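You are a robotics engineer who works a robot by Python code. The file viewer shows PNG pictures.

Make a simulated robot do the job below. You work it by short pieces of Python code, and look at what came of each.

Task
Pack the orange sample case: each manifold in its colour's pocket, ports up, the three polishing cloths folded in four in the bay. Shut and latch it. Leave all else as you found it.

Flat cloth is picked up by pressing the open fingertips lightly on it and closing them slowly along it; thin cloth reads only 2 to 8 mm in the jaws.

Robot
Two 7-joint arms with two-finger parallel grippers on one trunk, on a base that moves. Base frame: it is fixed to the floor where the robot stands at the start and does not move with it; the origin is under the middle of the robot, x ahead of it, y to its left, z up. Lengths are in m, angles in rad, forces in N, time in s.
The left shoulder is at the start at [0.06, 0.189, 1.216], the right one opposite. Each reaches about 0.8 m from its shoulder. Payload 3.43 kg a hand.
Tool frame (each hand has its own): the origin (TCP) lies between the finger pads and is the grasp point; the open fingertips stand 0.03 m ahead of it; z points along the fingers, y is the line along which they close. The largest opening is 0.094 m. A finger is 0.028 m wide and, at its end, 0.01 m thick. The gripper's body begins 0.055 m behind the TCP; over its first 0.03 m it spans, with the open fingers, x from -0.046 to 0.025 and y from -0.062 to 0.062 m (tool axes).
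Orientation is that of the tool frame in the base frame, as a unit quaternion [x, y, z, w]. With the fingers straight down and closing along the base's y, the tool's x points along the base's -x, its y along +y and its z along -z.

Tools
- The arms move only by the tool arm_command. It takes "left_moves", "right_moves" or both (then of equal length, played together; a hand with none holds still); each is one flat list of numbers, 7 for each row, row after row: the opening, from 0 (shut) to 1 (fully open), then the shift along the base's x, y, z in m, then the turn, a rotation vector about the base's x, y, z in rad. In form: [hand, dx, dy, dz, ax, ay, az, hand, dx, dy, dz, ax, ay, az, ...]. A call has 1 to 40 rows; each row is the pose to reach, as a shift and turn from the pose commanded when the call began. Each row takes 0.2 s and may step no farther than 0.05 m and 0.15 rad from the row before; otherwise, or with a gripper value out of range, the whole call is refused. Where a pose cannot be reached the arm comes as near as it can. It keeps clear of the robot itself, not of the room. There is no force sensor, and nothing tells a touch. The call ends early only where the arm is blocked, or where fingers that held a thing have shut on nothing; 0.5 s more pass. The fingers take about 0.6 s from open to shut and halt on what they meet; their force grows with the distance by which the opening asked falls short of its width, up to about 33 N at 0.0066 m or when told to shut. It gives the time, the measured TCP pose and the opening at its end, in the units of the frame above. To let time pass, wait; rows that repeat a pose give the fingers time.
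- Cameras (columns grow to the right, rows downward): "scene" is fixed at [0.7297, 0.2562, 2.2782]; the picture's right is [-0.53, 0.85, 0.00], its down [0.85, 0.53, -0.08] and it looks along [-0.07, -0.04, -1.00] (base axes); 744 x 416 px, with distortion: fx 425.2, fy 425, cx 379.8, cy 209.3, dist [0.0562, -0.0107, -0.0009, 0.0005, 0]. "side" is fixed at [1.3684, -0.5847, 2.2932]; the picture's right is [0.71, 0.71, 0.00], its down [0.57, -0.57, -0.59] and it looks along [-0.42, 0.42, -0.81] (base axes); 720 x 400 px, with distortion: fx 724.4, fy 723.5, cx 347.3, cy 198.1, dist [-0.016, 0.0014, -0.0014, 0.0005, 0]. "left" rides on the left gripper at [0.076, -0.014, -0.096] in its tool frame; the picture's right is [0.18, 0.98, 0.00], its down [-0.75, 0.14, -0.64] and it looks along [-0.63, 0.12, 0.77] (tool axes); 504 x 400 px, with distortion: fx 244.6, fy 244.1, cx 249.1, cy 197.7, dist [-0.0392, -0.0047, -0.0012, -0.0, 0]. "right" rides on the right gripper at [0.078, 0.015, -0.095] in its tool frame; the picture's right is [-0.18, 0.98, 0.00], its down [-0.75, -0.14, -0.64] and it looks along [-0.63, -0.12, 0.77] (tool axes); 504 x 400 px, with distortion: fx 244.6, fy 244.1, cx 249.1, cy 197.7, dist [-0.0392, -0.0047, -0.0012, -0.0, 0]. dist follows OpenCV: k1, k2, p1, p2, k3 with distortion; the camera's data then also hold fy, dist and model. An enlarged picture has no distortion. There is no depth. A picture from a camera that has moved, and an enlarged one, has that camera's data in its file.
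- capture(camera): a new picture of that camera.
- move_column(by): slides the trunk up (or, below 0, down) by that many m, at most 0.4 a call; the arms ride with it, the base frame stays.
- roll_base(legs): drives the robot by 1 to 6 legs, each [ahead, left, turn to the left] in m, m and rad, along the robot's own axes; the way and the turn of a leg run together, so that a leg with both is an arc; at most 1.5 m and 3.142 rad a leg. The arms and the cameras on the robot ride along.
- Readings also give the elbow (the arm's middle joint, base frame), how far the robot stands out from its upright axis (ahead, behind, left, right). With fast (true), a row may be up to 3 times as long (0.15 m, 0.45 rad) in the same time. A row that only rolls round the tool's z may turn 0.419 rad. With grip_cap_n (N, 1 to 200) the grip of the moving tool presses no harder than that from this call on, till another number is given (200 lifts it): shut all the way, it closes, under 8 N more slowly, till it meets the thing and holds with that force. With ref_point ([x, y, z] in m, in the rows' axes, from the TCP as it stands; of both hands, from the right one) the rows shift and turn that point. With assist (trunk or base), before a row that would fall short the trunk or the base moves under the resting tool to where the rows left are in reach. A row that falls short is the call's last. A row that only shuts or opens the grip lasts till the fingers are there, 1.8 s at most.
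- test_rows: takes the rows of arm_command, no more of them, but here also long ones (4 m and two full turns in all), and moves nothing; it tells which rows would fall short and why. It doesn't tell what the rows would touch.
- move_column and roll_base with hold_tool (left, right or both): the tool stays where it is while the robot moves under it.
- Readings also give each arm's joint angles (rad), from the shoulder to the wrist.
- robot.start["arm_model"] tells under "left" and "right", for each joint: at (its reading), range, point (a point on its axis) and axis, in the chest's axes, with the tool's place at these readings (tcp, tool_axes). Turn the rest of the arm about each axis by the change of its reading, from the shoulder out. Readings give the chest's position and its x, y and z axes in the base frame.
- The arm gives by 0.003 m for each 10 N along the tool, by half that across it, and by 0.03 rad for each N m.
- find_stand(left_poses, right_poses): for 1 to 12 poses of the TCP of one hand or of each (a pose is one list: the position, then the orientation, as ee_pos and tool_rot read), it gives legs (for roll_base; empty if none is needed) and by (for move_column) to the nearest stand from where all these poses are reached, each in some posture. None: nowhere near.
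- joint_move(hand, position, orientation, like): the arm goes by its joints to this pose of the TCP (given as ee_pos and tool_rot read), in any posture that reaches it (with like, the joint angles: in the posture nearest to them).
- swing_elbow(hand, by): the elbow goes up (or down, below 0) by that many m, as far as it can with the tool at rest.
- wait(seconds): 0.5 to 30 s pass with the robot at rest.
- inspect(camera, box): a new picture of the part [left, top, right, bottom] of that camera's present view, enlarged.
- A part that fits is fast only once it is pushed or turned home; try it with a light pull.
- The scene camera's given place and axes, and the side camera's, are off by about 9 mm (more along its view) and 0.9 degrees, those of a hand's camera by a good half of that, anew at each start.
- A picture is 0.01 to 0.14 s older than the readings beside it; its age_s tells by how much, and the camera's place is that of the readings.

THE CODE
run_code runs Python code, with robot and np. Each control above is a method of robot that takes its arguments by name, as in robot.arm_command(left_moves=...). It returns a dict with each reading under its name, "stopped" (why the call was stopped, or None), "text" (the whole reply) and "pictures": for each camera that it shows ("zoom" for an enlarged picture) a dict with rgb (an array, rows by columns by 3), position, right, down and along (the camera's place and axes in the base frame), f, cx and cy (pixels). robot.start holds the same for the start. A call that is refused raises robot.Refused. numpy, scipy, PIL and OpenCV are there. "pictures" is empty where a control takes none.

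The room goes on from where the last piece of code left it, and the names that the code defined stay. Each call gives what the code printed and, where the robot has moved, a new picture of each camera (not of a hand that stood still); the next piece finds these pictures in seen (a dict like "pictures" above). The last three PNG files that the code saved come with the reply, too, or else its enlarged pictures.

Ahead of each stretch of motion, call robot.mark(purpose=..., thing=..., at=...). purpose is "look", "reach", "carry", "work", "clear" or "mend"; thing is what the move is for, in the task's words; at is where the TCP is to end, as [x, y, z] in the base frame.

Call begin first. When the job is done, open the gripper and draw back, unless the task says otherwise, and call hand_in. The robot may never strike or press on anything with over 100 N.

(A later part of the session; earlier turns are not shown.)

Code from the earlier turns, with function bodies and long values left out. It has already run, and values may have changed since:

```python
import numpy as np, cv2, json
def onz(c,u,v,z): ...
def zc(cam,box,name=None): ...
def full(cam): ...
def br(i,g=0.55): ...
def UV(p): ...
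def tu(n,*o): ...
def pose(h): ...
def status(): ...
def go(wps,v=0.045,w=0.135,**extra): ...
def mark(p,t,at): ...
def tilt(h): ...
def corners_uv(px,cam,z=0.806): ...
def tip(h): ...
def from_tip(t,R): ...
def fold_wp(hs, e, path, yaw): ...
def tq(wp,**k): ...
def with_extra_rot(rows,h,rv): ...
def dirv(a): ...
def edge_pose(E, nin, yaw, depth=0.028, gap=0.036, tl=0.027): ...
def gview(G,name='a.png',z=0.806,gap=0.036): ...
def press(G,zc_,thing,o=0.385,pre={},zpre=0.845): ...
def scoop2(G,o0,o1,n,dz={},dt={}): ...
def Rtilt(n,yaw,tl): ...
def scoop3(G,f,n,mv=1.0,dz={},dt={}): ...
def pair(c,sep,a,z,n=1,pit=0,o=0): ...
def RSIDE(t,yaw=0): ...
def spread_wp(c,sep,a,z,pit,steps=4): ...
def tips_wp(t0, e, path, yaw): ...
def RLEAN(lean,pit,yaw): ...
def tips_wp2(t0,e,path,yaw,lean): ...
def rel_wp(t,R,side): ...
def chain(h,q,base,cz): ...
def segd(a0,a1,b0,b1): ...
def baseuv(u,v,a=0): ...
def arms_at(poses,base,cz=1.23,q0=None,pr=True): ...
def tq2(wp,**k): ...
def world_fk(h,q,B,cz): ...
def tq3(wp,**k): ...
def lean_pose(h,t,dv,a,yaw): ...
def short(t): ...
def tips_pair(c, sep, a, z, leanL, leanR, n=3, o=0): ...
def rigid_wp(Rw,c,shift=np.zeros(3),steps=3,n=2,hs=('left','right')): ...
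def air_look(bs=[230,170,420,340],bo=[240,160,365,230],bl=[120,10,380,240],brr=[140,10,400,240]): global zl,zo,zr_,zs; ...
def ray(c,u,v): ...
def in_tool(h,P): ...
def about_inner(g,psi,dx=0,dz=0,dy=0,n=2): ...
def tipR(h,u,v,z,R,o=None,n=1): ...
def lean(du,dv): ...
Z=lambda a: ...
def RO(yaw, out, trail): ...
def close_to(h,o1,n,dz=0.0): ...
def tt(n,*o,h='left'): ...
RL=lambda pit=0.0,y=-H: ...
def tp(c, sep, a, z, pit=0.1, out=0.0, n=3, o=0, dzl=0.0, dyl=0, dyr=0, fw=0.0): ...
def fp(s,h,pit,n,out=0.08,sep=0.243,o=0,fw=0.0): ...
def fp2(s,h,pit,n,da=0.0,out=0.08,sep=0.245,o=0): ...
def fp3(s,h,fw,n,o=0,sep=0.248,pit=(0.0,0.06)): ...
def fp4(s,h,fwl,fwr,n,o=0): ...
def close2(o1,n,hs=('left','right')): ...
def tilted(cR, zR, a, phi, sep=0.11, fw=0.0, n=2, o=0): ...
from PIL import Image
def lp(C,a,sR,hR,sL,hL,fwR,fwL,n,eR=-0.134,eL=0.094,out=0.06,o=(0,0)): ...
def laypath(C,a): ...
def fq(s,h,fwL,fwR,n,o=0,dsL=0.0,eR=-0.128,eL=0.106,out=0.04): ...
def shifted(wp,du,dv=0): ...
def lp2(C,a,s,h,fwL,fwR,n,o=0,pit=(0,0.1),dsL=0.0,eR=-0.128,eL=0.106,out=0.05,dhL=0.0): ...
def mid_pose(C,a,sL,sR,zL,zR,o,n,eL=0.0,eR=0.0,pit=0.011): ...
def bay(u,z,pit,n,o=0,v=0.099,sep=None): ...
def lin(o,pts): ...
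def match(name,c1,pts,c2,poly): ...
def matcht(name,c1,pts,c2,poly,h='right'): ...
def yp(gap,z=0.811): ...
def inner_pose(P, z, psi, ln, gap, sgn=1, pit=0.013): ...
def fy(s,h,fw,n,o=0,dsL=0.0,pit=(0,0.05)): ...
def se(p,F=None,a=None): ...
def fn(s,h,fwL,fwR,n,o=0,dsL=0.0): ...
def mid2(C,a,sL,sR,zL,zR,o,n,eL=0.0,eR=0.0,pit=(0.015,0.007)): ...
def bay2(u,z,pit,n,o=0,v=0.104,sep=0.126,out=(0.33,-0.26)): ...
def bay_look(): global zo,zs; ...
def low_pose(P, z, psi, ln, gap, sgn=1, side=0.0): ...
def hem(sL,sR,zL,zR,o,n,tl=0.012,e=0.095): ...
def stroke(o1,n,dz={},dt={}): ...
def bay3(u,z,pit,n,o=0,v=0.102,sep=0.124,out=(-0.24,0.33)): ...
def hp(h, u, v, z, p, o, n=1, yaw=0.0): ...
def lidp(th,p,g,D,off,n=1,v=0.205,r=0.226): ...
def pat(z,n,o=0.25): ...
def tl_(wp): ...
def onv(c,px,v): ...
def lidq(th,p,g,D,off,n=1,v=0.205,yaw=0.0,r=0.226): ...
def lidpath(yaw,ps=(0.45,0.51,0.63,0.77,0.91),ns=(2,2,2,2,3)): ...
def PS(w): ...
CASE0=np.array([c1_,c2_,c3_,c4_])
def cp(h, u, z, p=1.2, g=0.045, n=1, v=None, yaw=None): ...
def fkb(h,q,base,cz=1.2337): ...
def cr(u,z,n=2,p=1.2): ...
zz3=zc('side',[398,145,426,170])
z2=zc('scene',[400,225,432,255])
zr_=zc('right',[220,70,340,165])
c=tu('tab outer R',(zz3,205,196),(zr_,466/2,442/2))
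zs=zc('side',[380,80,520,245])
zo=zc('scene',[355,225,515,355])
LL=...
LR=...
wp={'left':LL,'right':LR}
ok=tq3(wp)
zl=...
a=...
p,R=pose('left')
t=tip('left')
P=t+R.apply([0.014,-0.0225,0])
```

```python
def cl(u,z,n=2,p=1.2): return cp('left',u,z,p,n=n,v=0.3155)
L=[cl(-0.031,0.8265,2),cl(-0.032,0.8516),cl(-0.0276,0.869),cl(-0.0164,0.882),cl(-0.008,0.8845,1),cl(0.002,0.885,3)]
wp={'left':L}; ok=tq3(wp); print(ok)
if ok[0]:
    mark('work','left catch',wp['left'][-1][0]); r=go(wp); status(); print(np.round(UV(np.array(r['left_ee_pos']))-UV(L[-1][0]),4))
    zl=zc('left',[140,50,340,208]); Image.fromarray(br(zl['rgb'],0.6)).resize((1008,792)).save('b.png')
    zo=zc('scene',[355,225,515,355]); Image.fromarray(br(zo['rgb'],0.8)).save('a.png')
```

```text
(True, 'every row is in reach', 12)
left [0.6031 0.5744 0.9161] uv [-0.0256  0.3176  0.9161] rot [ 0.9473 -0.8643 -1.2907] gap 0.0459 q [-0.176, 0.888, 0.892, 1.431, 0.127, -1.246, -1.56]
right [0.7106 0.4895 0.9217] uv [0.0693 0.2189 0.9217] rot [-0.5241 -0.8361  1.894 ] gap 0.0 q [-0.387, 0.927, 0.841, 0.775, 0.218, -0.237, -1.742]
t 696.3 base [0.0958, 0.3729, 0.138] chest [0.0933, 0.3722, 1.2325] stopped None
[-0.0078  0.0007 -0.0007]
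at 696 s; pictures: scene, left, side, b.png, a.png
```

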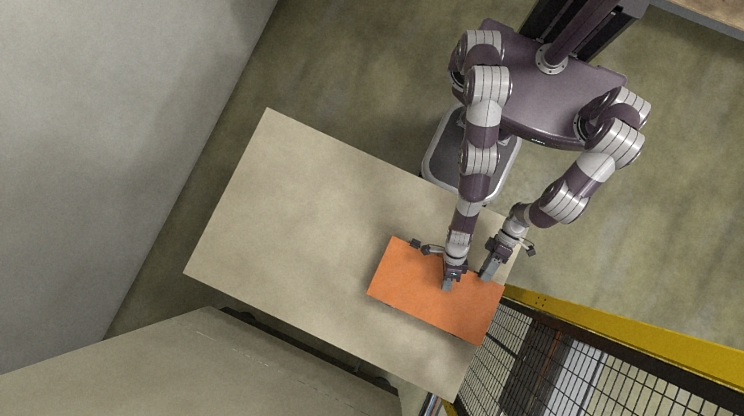

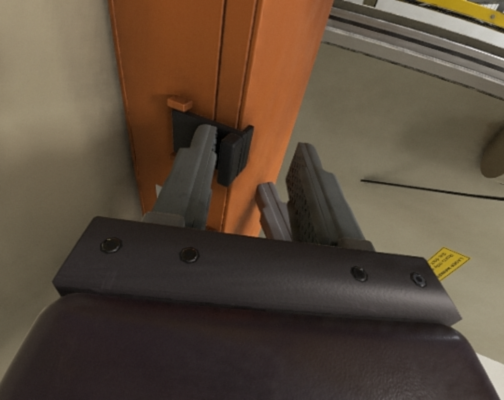

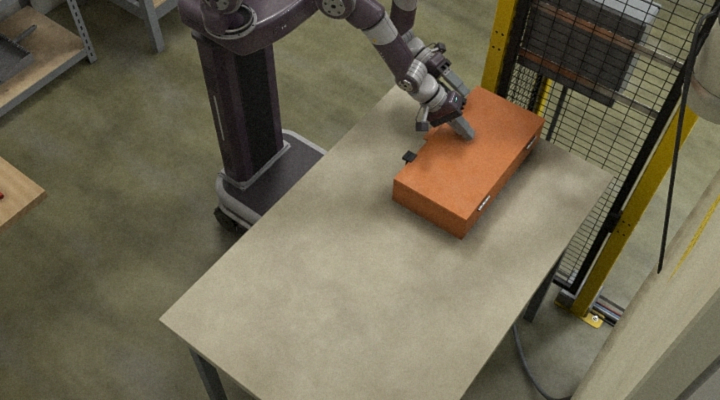

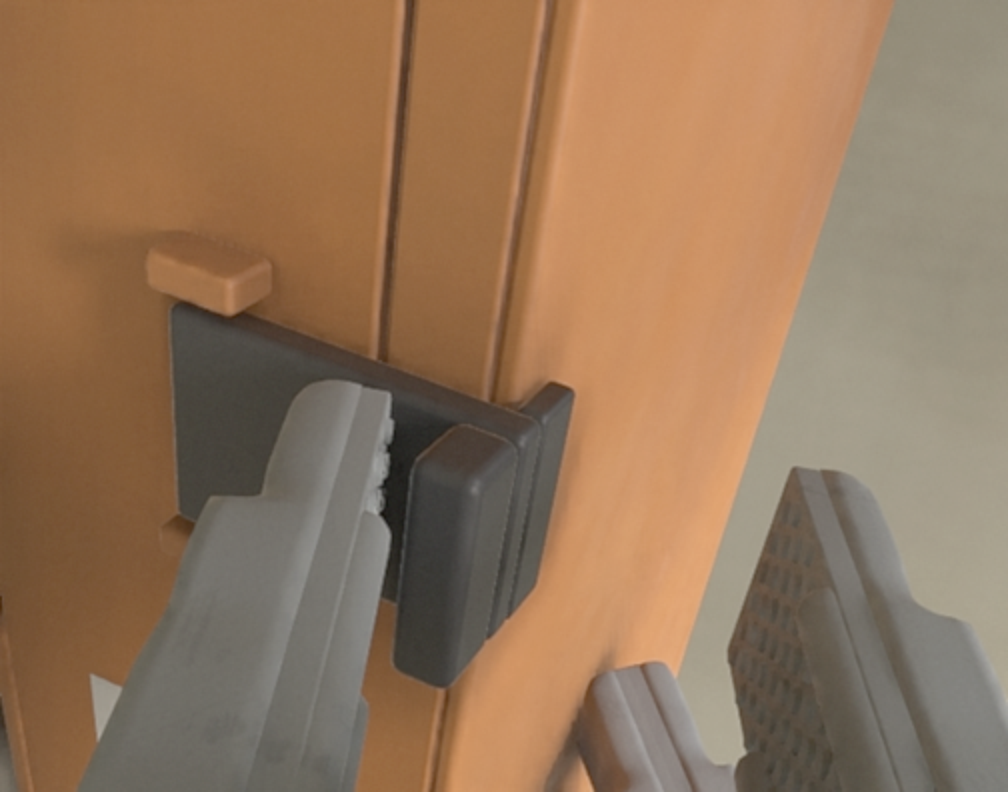

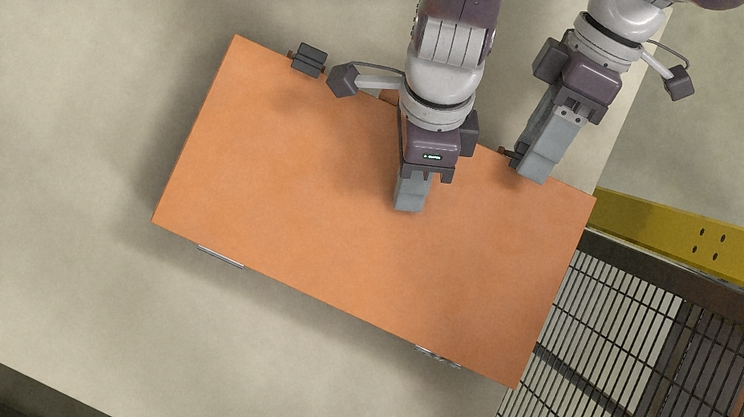

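```python
for v0 in (0.329,0.332):
    C=onv(zl,(574/2,390/2),v0); D=onv(zl,(476/2,484/2),v0); print(C,D,np.degrees(np.arctan2(C[2]-D[2],C[0]-D[0])))
z2=zc('scene',[468,262,500,292]); Image.fromarray(br(z2['rgb'],0.55)).save('a.png')
L=[cl(-0.008,0.884,2),cl(-0.035,0.893,2)]
wp={'left':L}; ok=tq3(wp); print(ok)
mark('clear','left catch',wp['left'][-1][0]); r=go(wp); status()
z2b=zc('scene',[468,262,500,292]); Image.fromarray(br(np.vstack([z2['rgb'],z2b['rgb']]),0.55)).save('a.png')
zl=zc('left',[150,60,290,171]); Image.fromarray(br(zl['rgb'],0.5)).resize((1008,792)).save('b.png')
```

```text
[0.0156 0.329  0.8958] [-0.0135  0.329   0.8955] 0.5424728441440743
[0.0095 0.332  0.8976] [-0.0183  0.332   0.8973] 0.5424728441440828
(True, 'every row is in reach', 4)
left [0.583  0.5714 0.9251] uv [-0.0459  0.3174  0.9251] rot [ 0.9774 -0.8987 -1.2878] gap 0.045 q [-0.183, 0.848, 0.949, 1.484, 0.122, -1.36, -1.553]
right [0.7107 0.4897 0.9216] uv [0.0695 0.2191 0.9216] rot [-0.5236 -0.8305  1.8948] gap 0.0 q [-0.391, 0.922, 0.84, 0.785, 0.239, -0.239, -1.759]
t 698.1 base [0.0959, 0.3729, 0.136] chest [0.0952, 0.3724, 1.2324] stopped None
at 698 s; pictures: scene, left, side, a.png, b.png
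```

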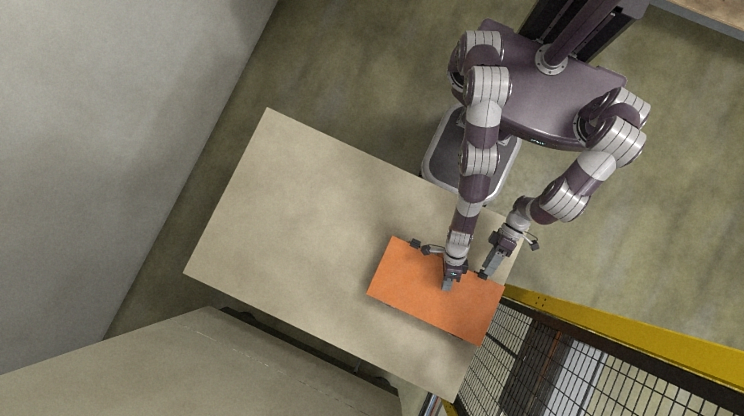

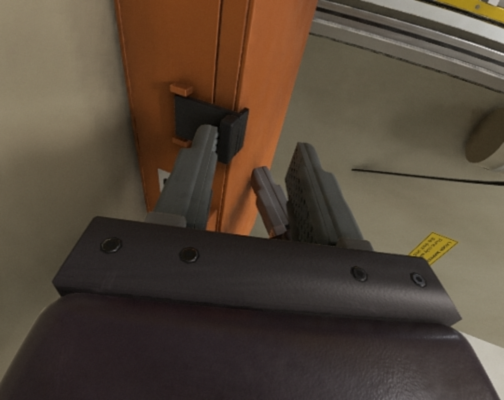

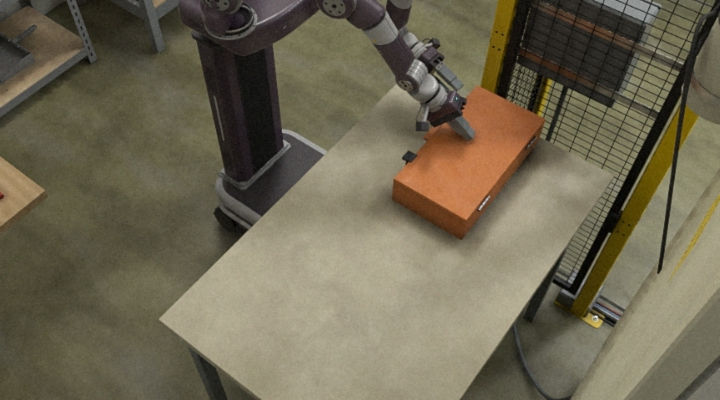

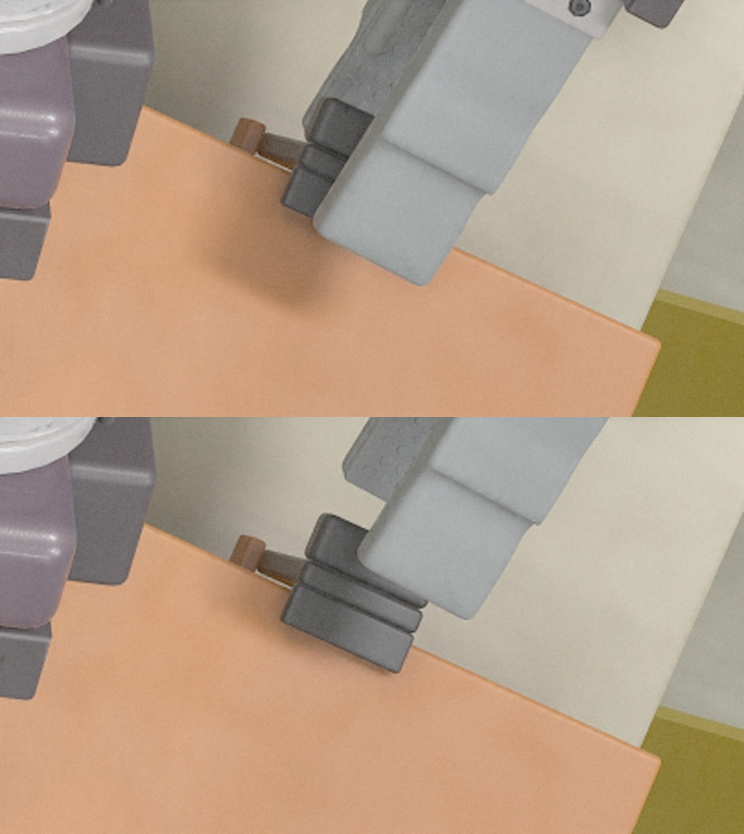

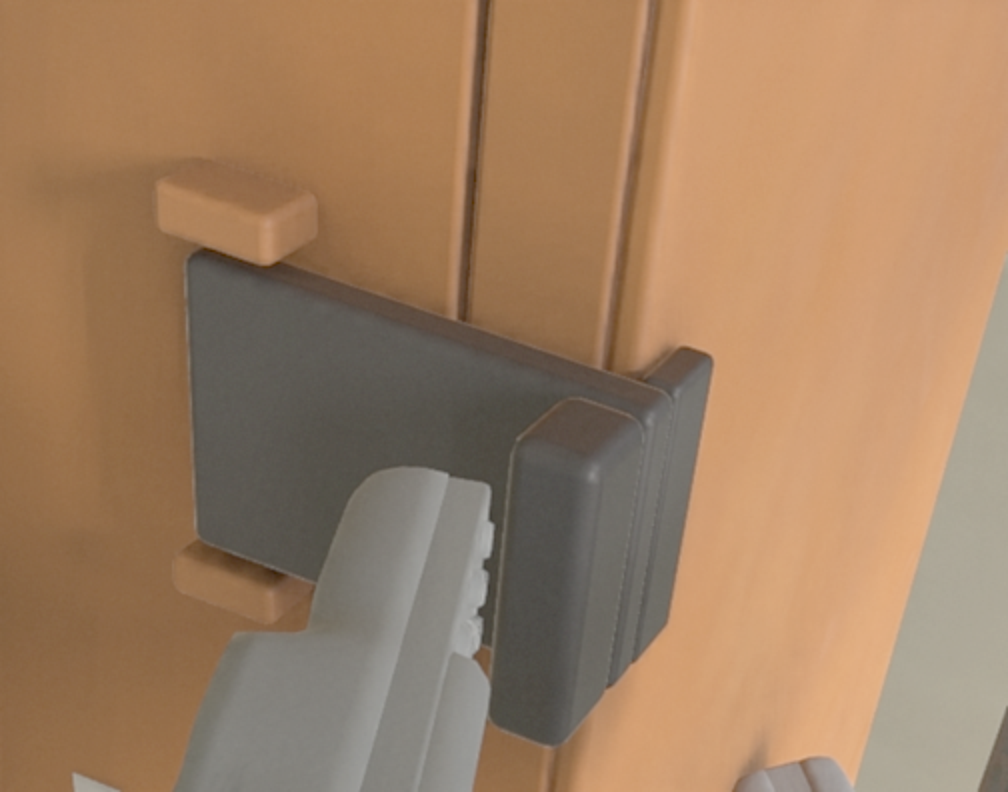

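```python
LL=[hp('left',-0.045,0.32,0.925,1.18,0.5,1,yaw=-0.05),hp('left',-0.07,0.335,0.975,1.1,0.75,2,yaw=-0.05),hp('left',-0.09,0.35,1.02,1.05,1.0,3,yaw=-0.05)]
LR=[hp('right',0.078,0.22,0.935,0.84,0.05,1,yaw=0.3),hp('right',0.0,0.14,0.985,0.92,0.55,2,yaw=0.2),hp('right',-0.085,0.05,1.02,1.0,1.0,3,yaw=0.1)]
wp={'left':LL,'right':LR}; ok=tq3(wp); print(ok)
if ok[0]:
    mark('clear','sample case',wp['right'][-1][0]); r=go(wp); status()
    zs=zc('side',[380,80,520,245]); zo=zc('scene',[355,225,515,355]); Image.fromarray(br(np.vstack([zs['rgb'],zo['rgb'][:,:720]]),0.8)).save('a.png')
```

```text
(True, 'every row is in reach', 7)
left [0.5088 0.5958 1.0352] uv [-0.1161  0.3516  1.0352] rot [ 0.8427 -0.781  -1.3337] gap 0.094 q [-0.077, 0.272, 0.949, 2.054, 0.021, -1.192, -1.564]
right [0.5554 0.2961 1.0287] uv [-0.1107  0.0484  1.0287] rot [-0.6878 -0.8846  1.6435] gap 0.094 q [-0.145, -0.103, 1.379, 1.73, 0.042, -0.85, -1.573]
t 700.9 base [0.0959, 0.3729, 0.138] chest [0.0967, 0.3737, 1.2349] stopped None
at 701 s; pictures: scene, right, left, side, a.png
```

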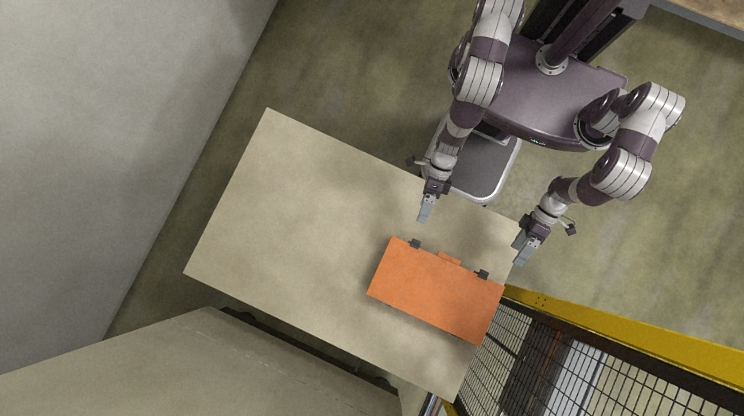

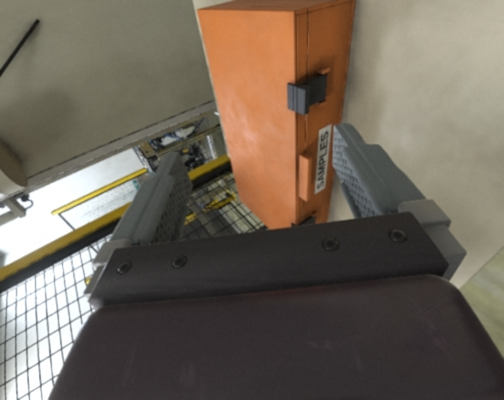

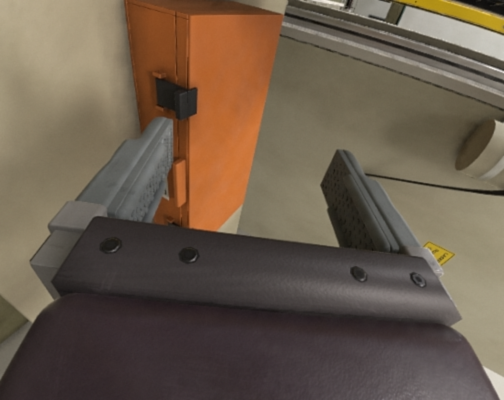

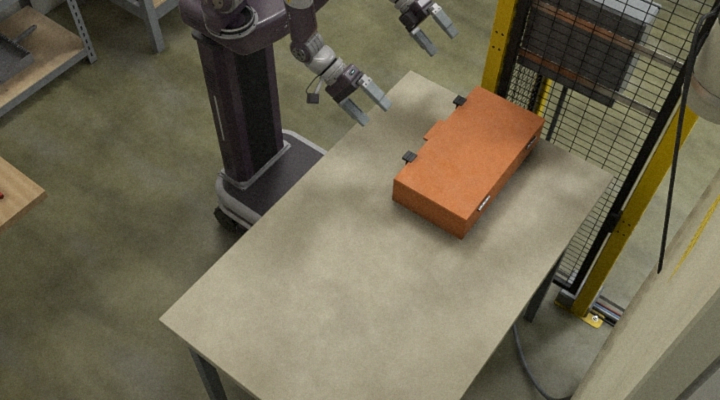

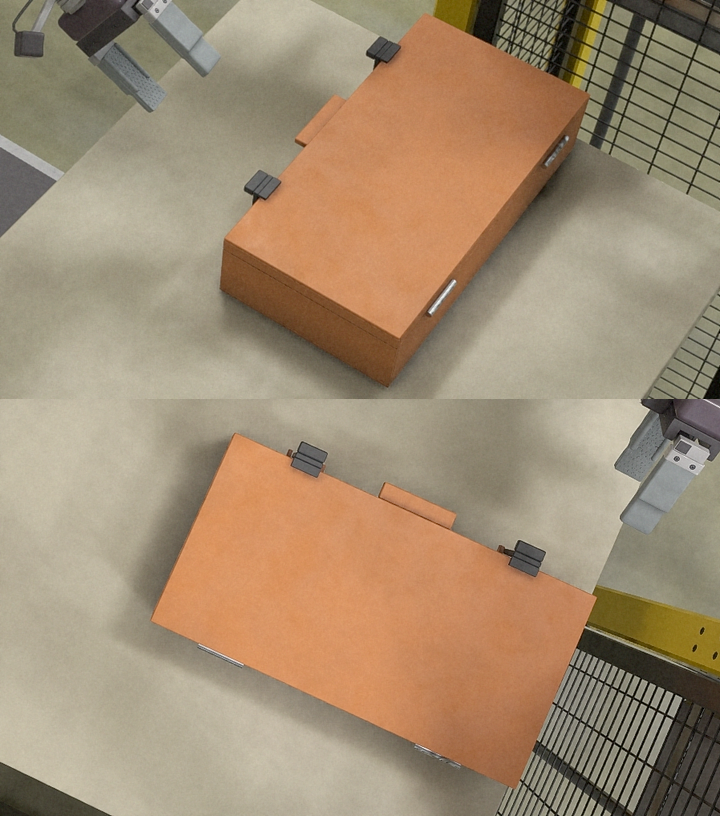

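```python
c=np.array([tu('front right',(zs,224,238),(zo,235,434-399)),tu('back right',(zs,399,338),(zo,152,620-399)),tu('front left',(zs,425,13),(zo,597,598-399)),tu('back left',(zs,588,96),(zo,516,787-399))])
print('moved',np.round(np.linalg.norm((c-CASE0)[:,:2],axis=1),4))
za=zc('side',[398,145,426,170]); zb=zc('side',[447,89,475,114]); zc1=zc('scene',[400,230,432,255]); zd=zc('scene',[468,262,500,287])
Image.fromarray(br(np.vstack([np.hstack([za['rgb'],zb['rgb']]),np.hstack([zc1['rgb'][:,:720],zd['rgb'][:,:720]])]),0.55)).save('a.png')
Image.fromarray(np.vstack([robot.start['pictures']['scene']['rgb'],full('scene')['rgb']])).save('b.png')
```

```text
front right [ 0.0055 -0.0021  0.8928] [0.0006, 0.0006]
back right [0.2111 0.0016 0.8907] [0.0001, 0.0001]
front left [0.0003 0.3976 0.8917] [0.0004, 0.0004]
back left [0.2052 0.4005 0.8875] [0.0004, 0.0004]
moved [0.0054 0.0059 0.0014 0.0013]
at 701 s; pictures: a.png, b.png
```

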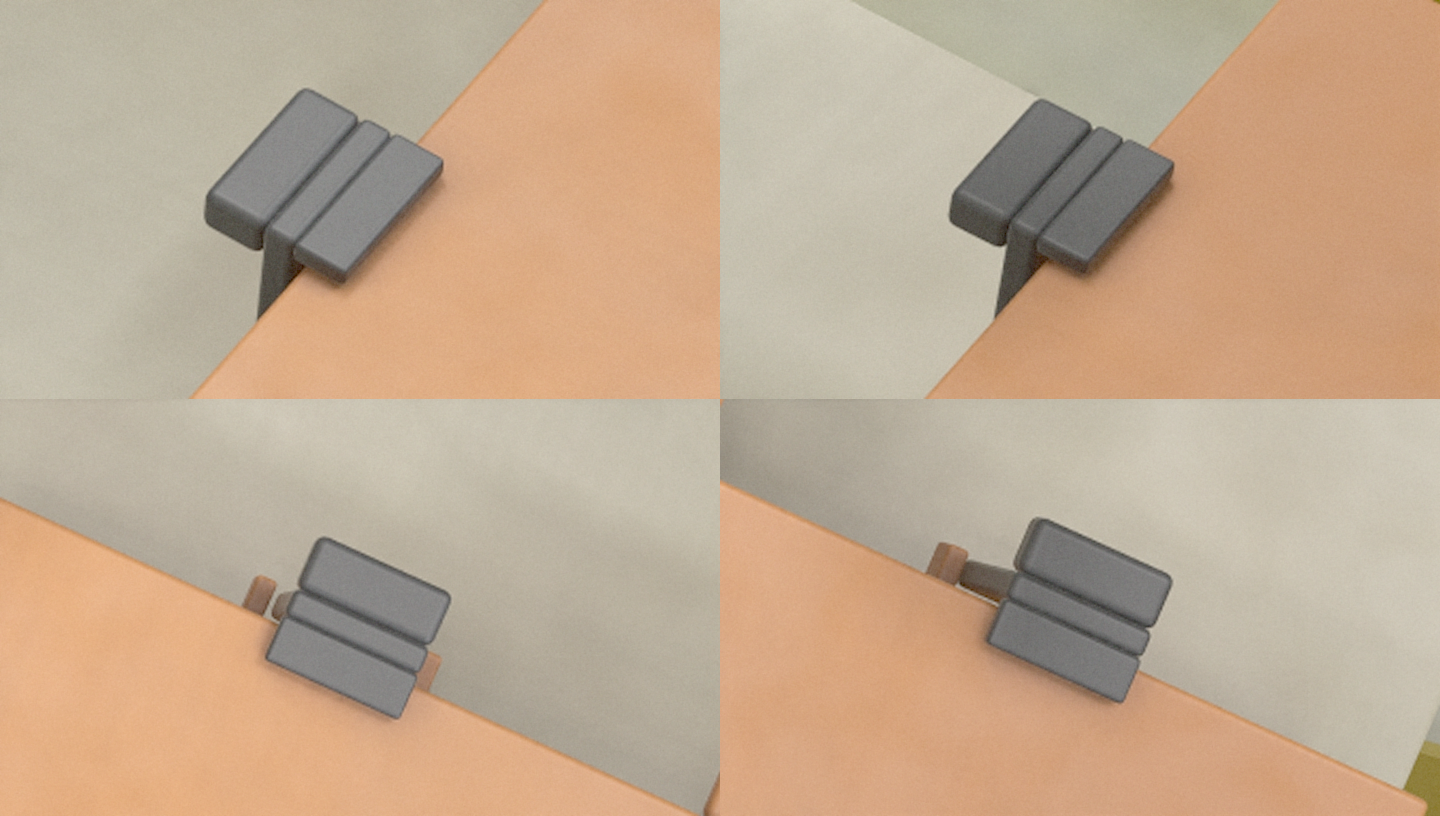

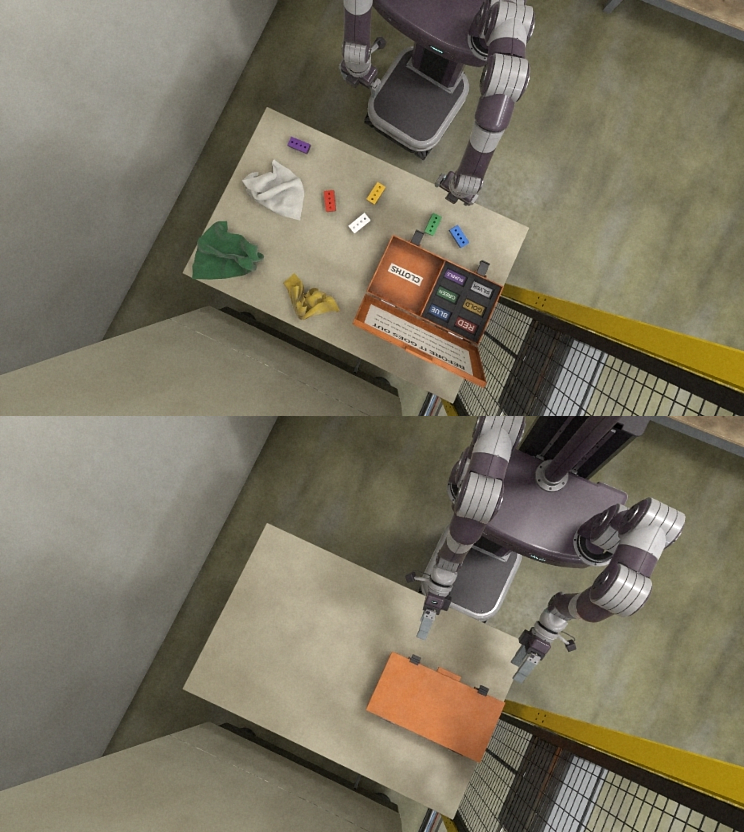

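Request:
hand_in()

```text
Handed in.
```

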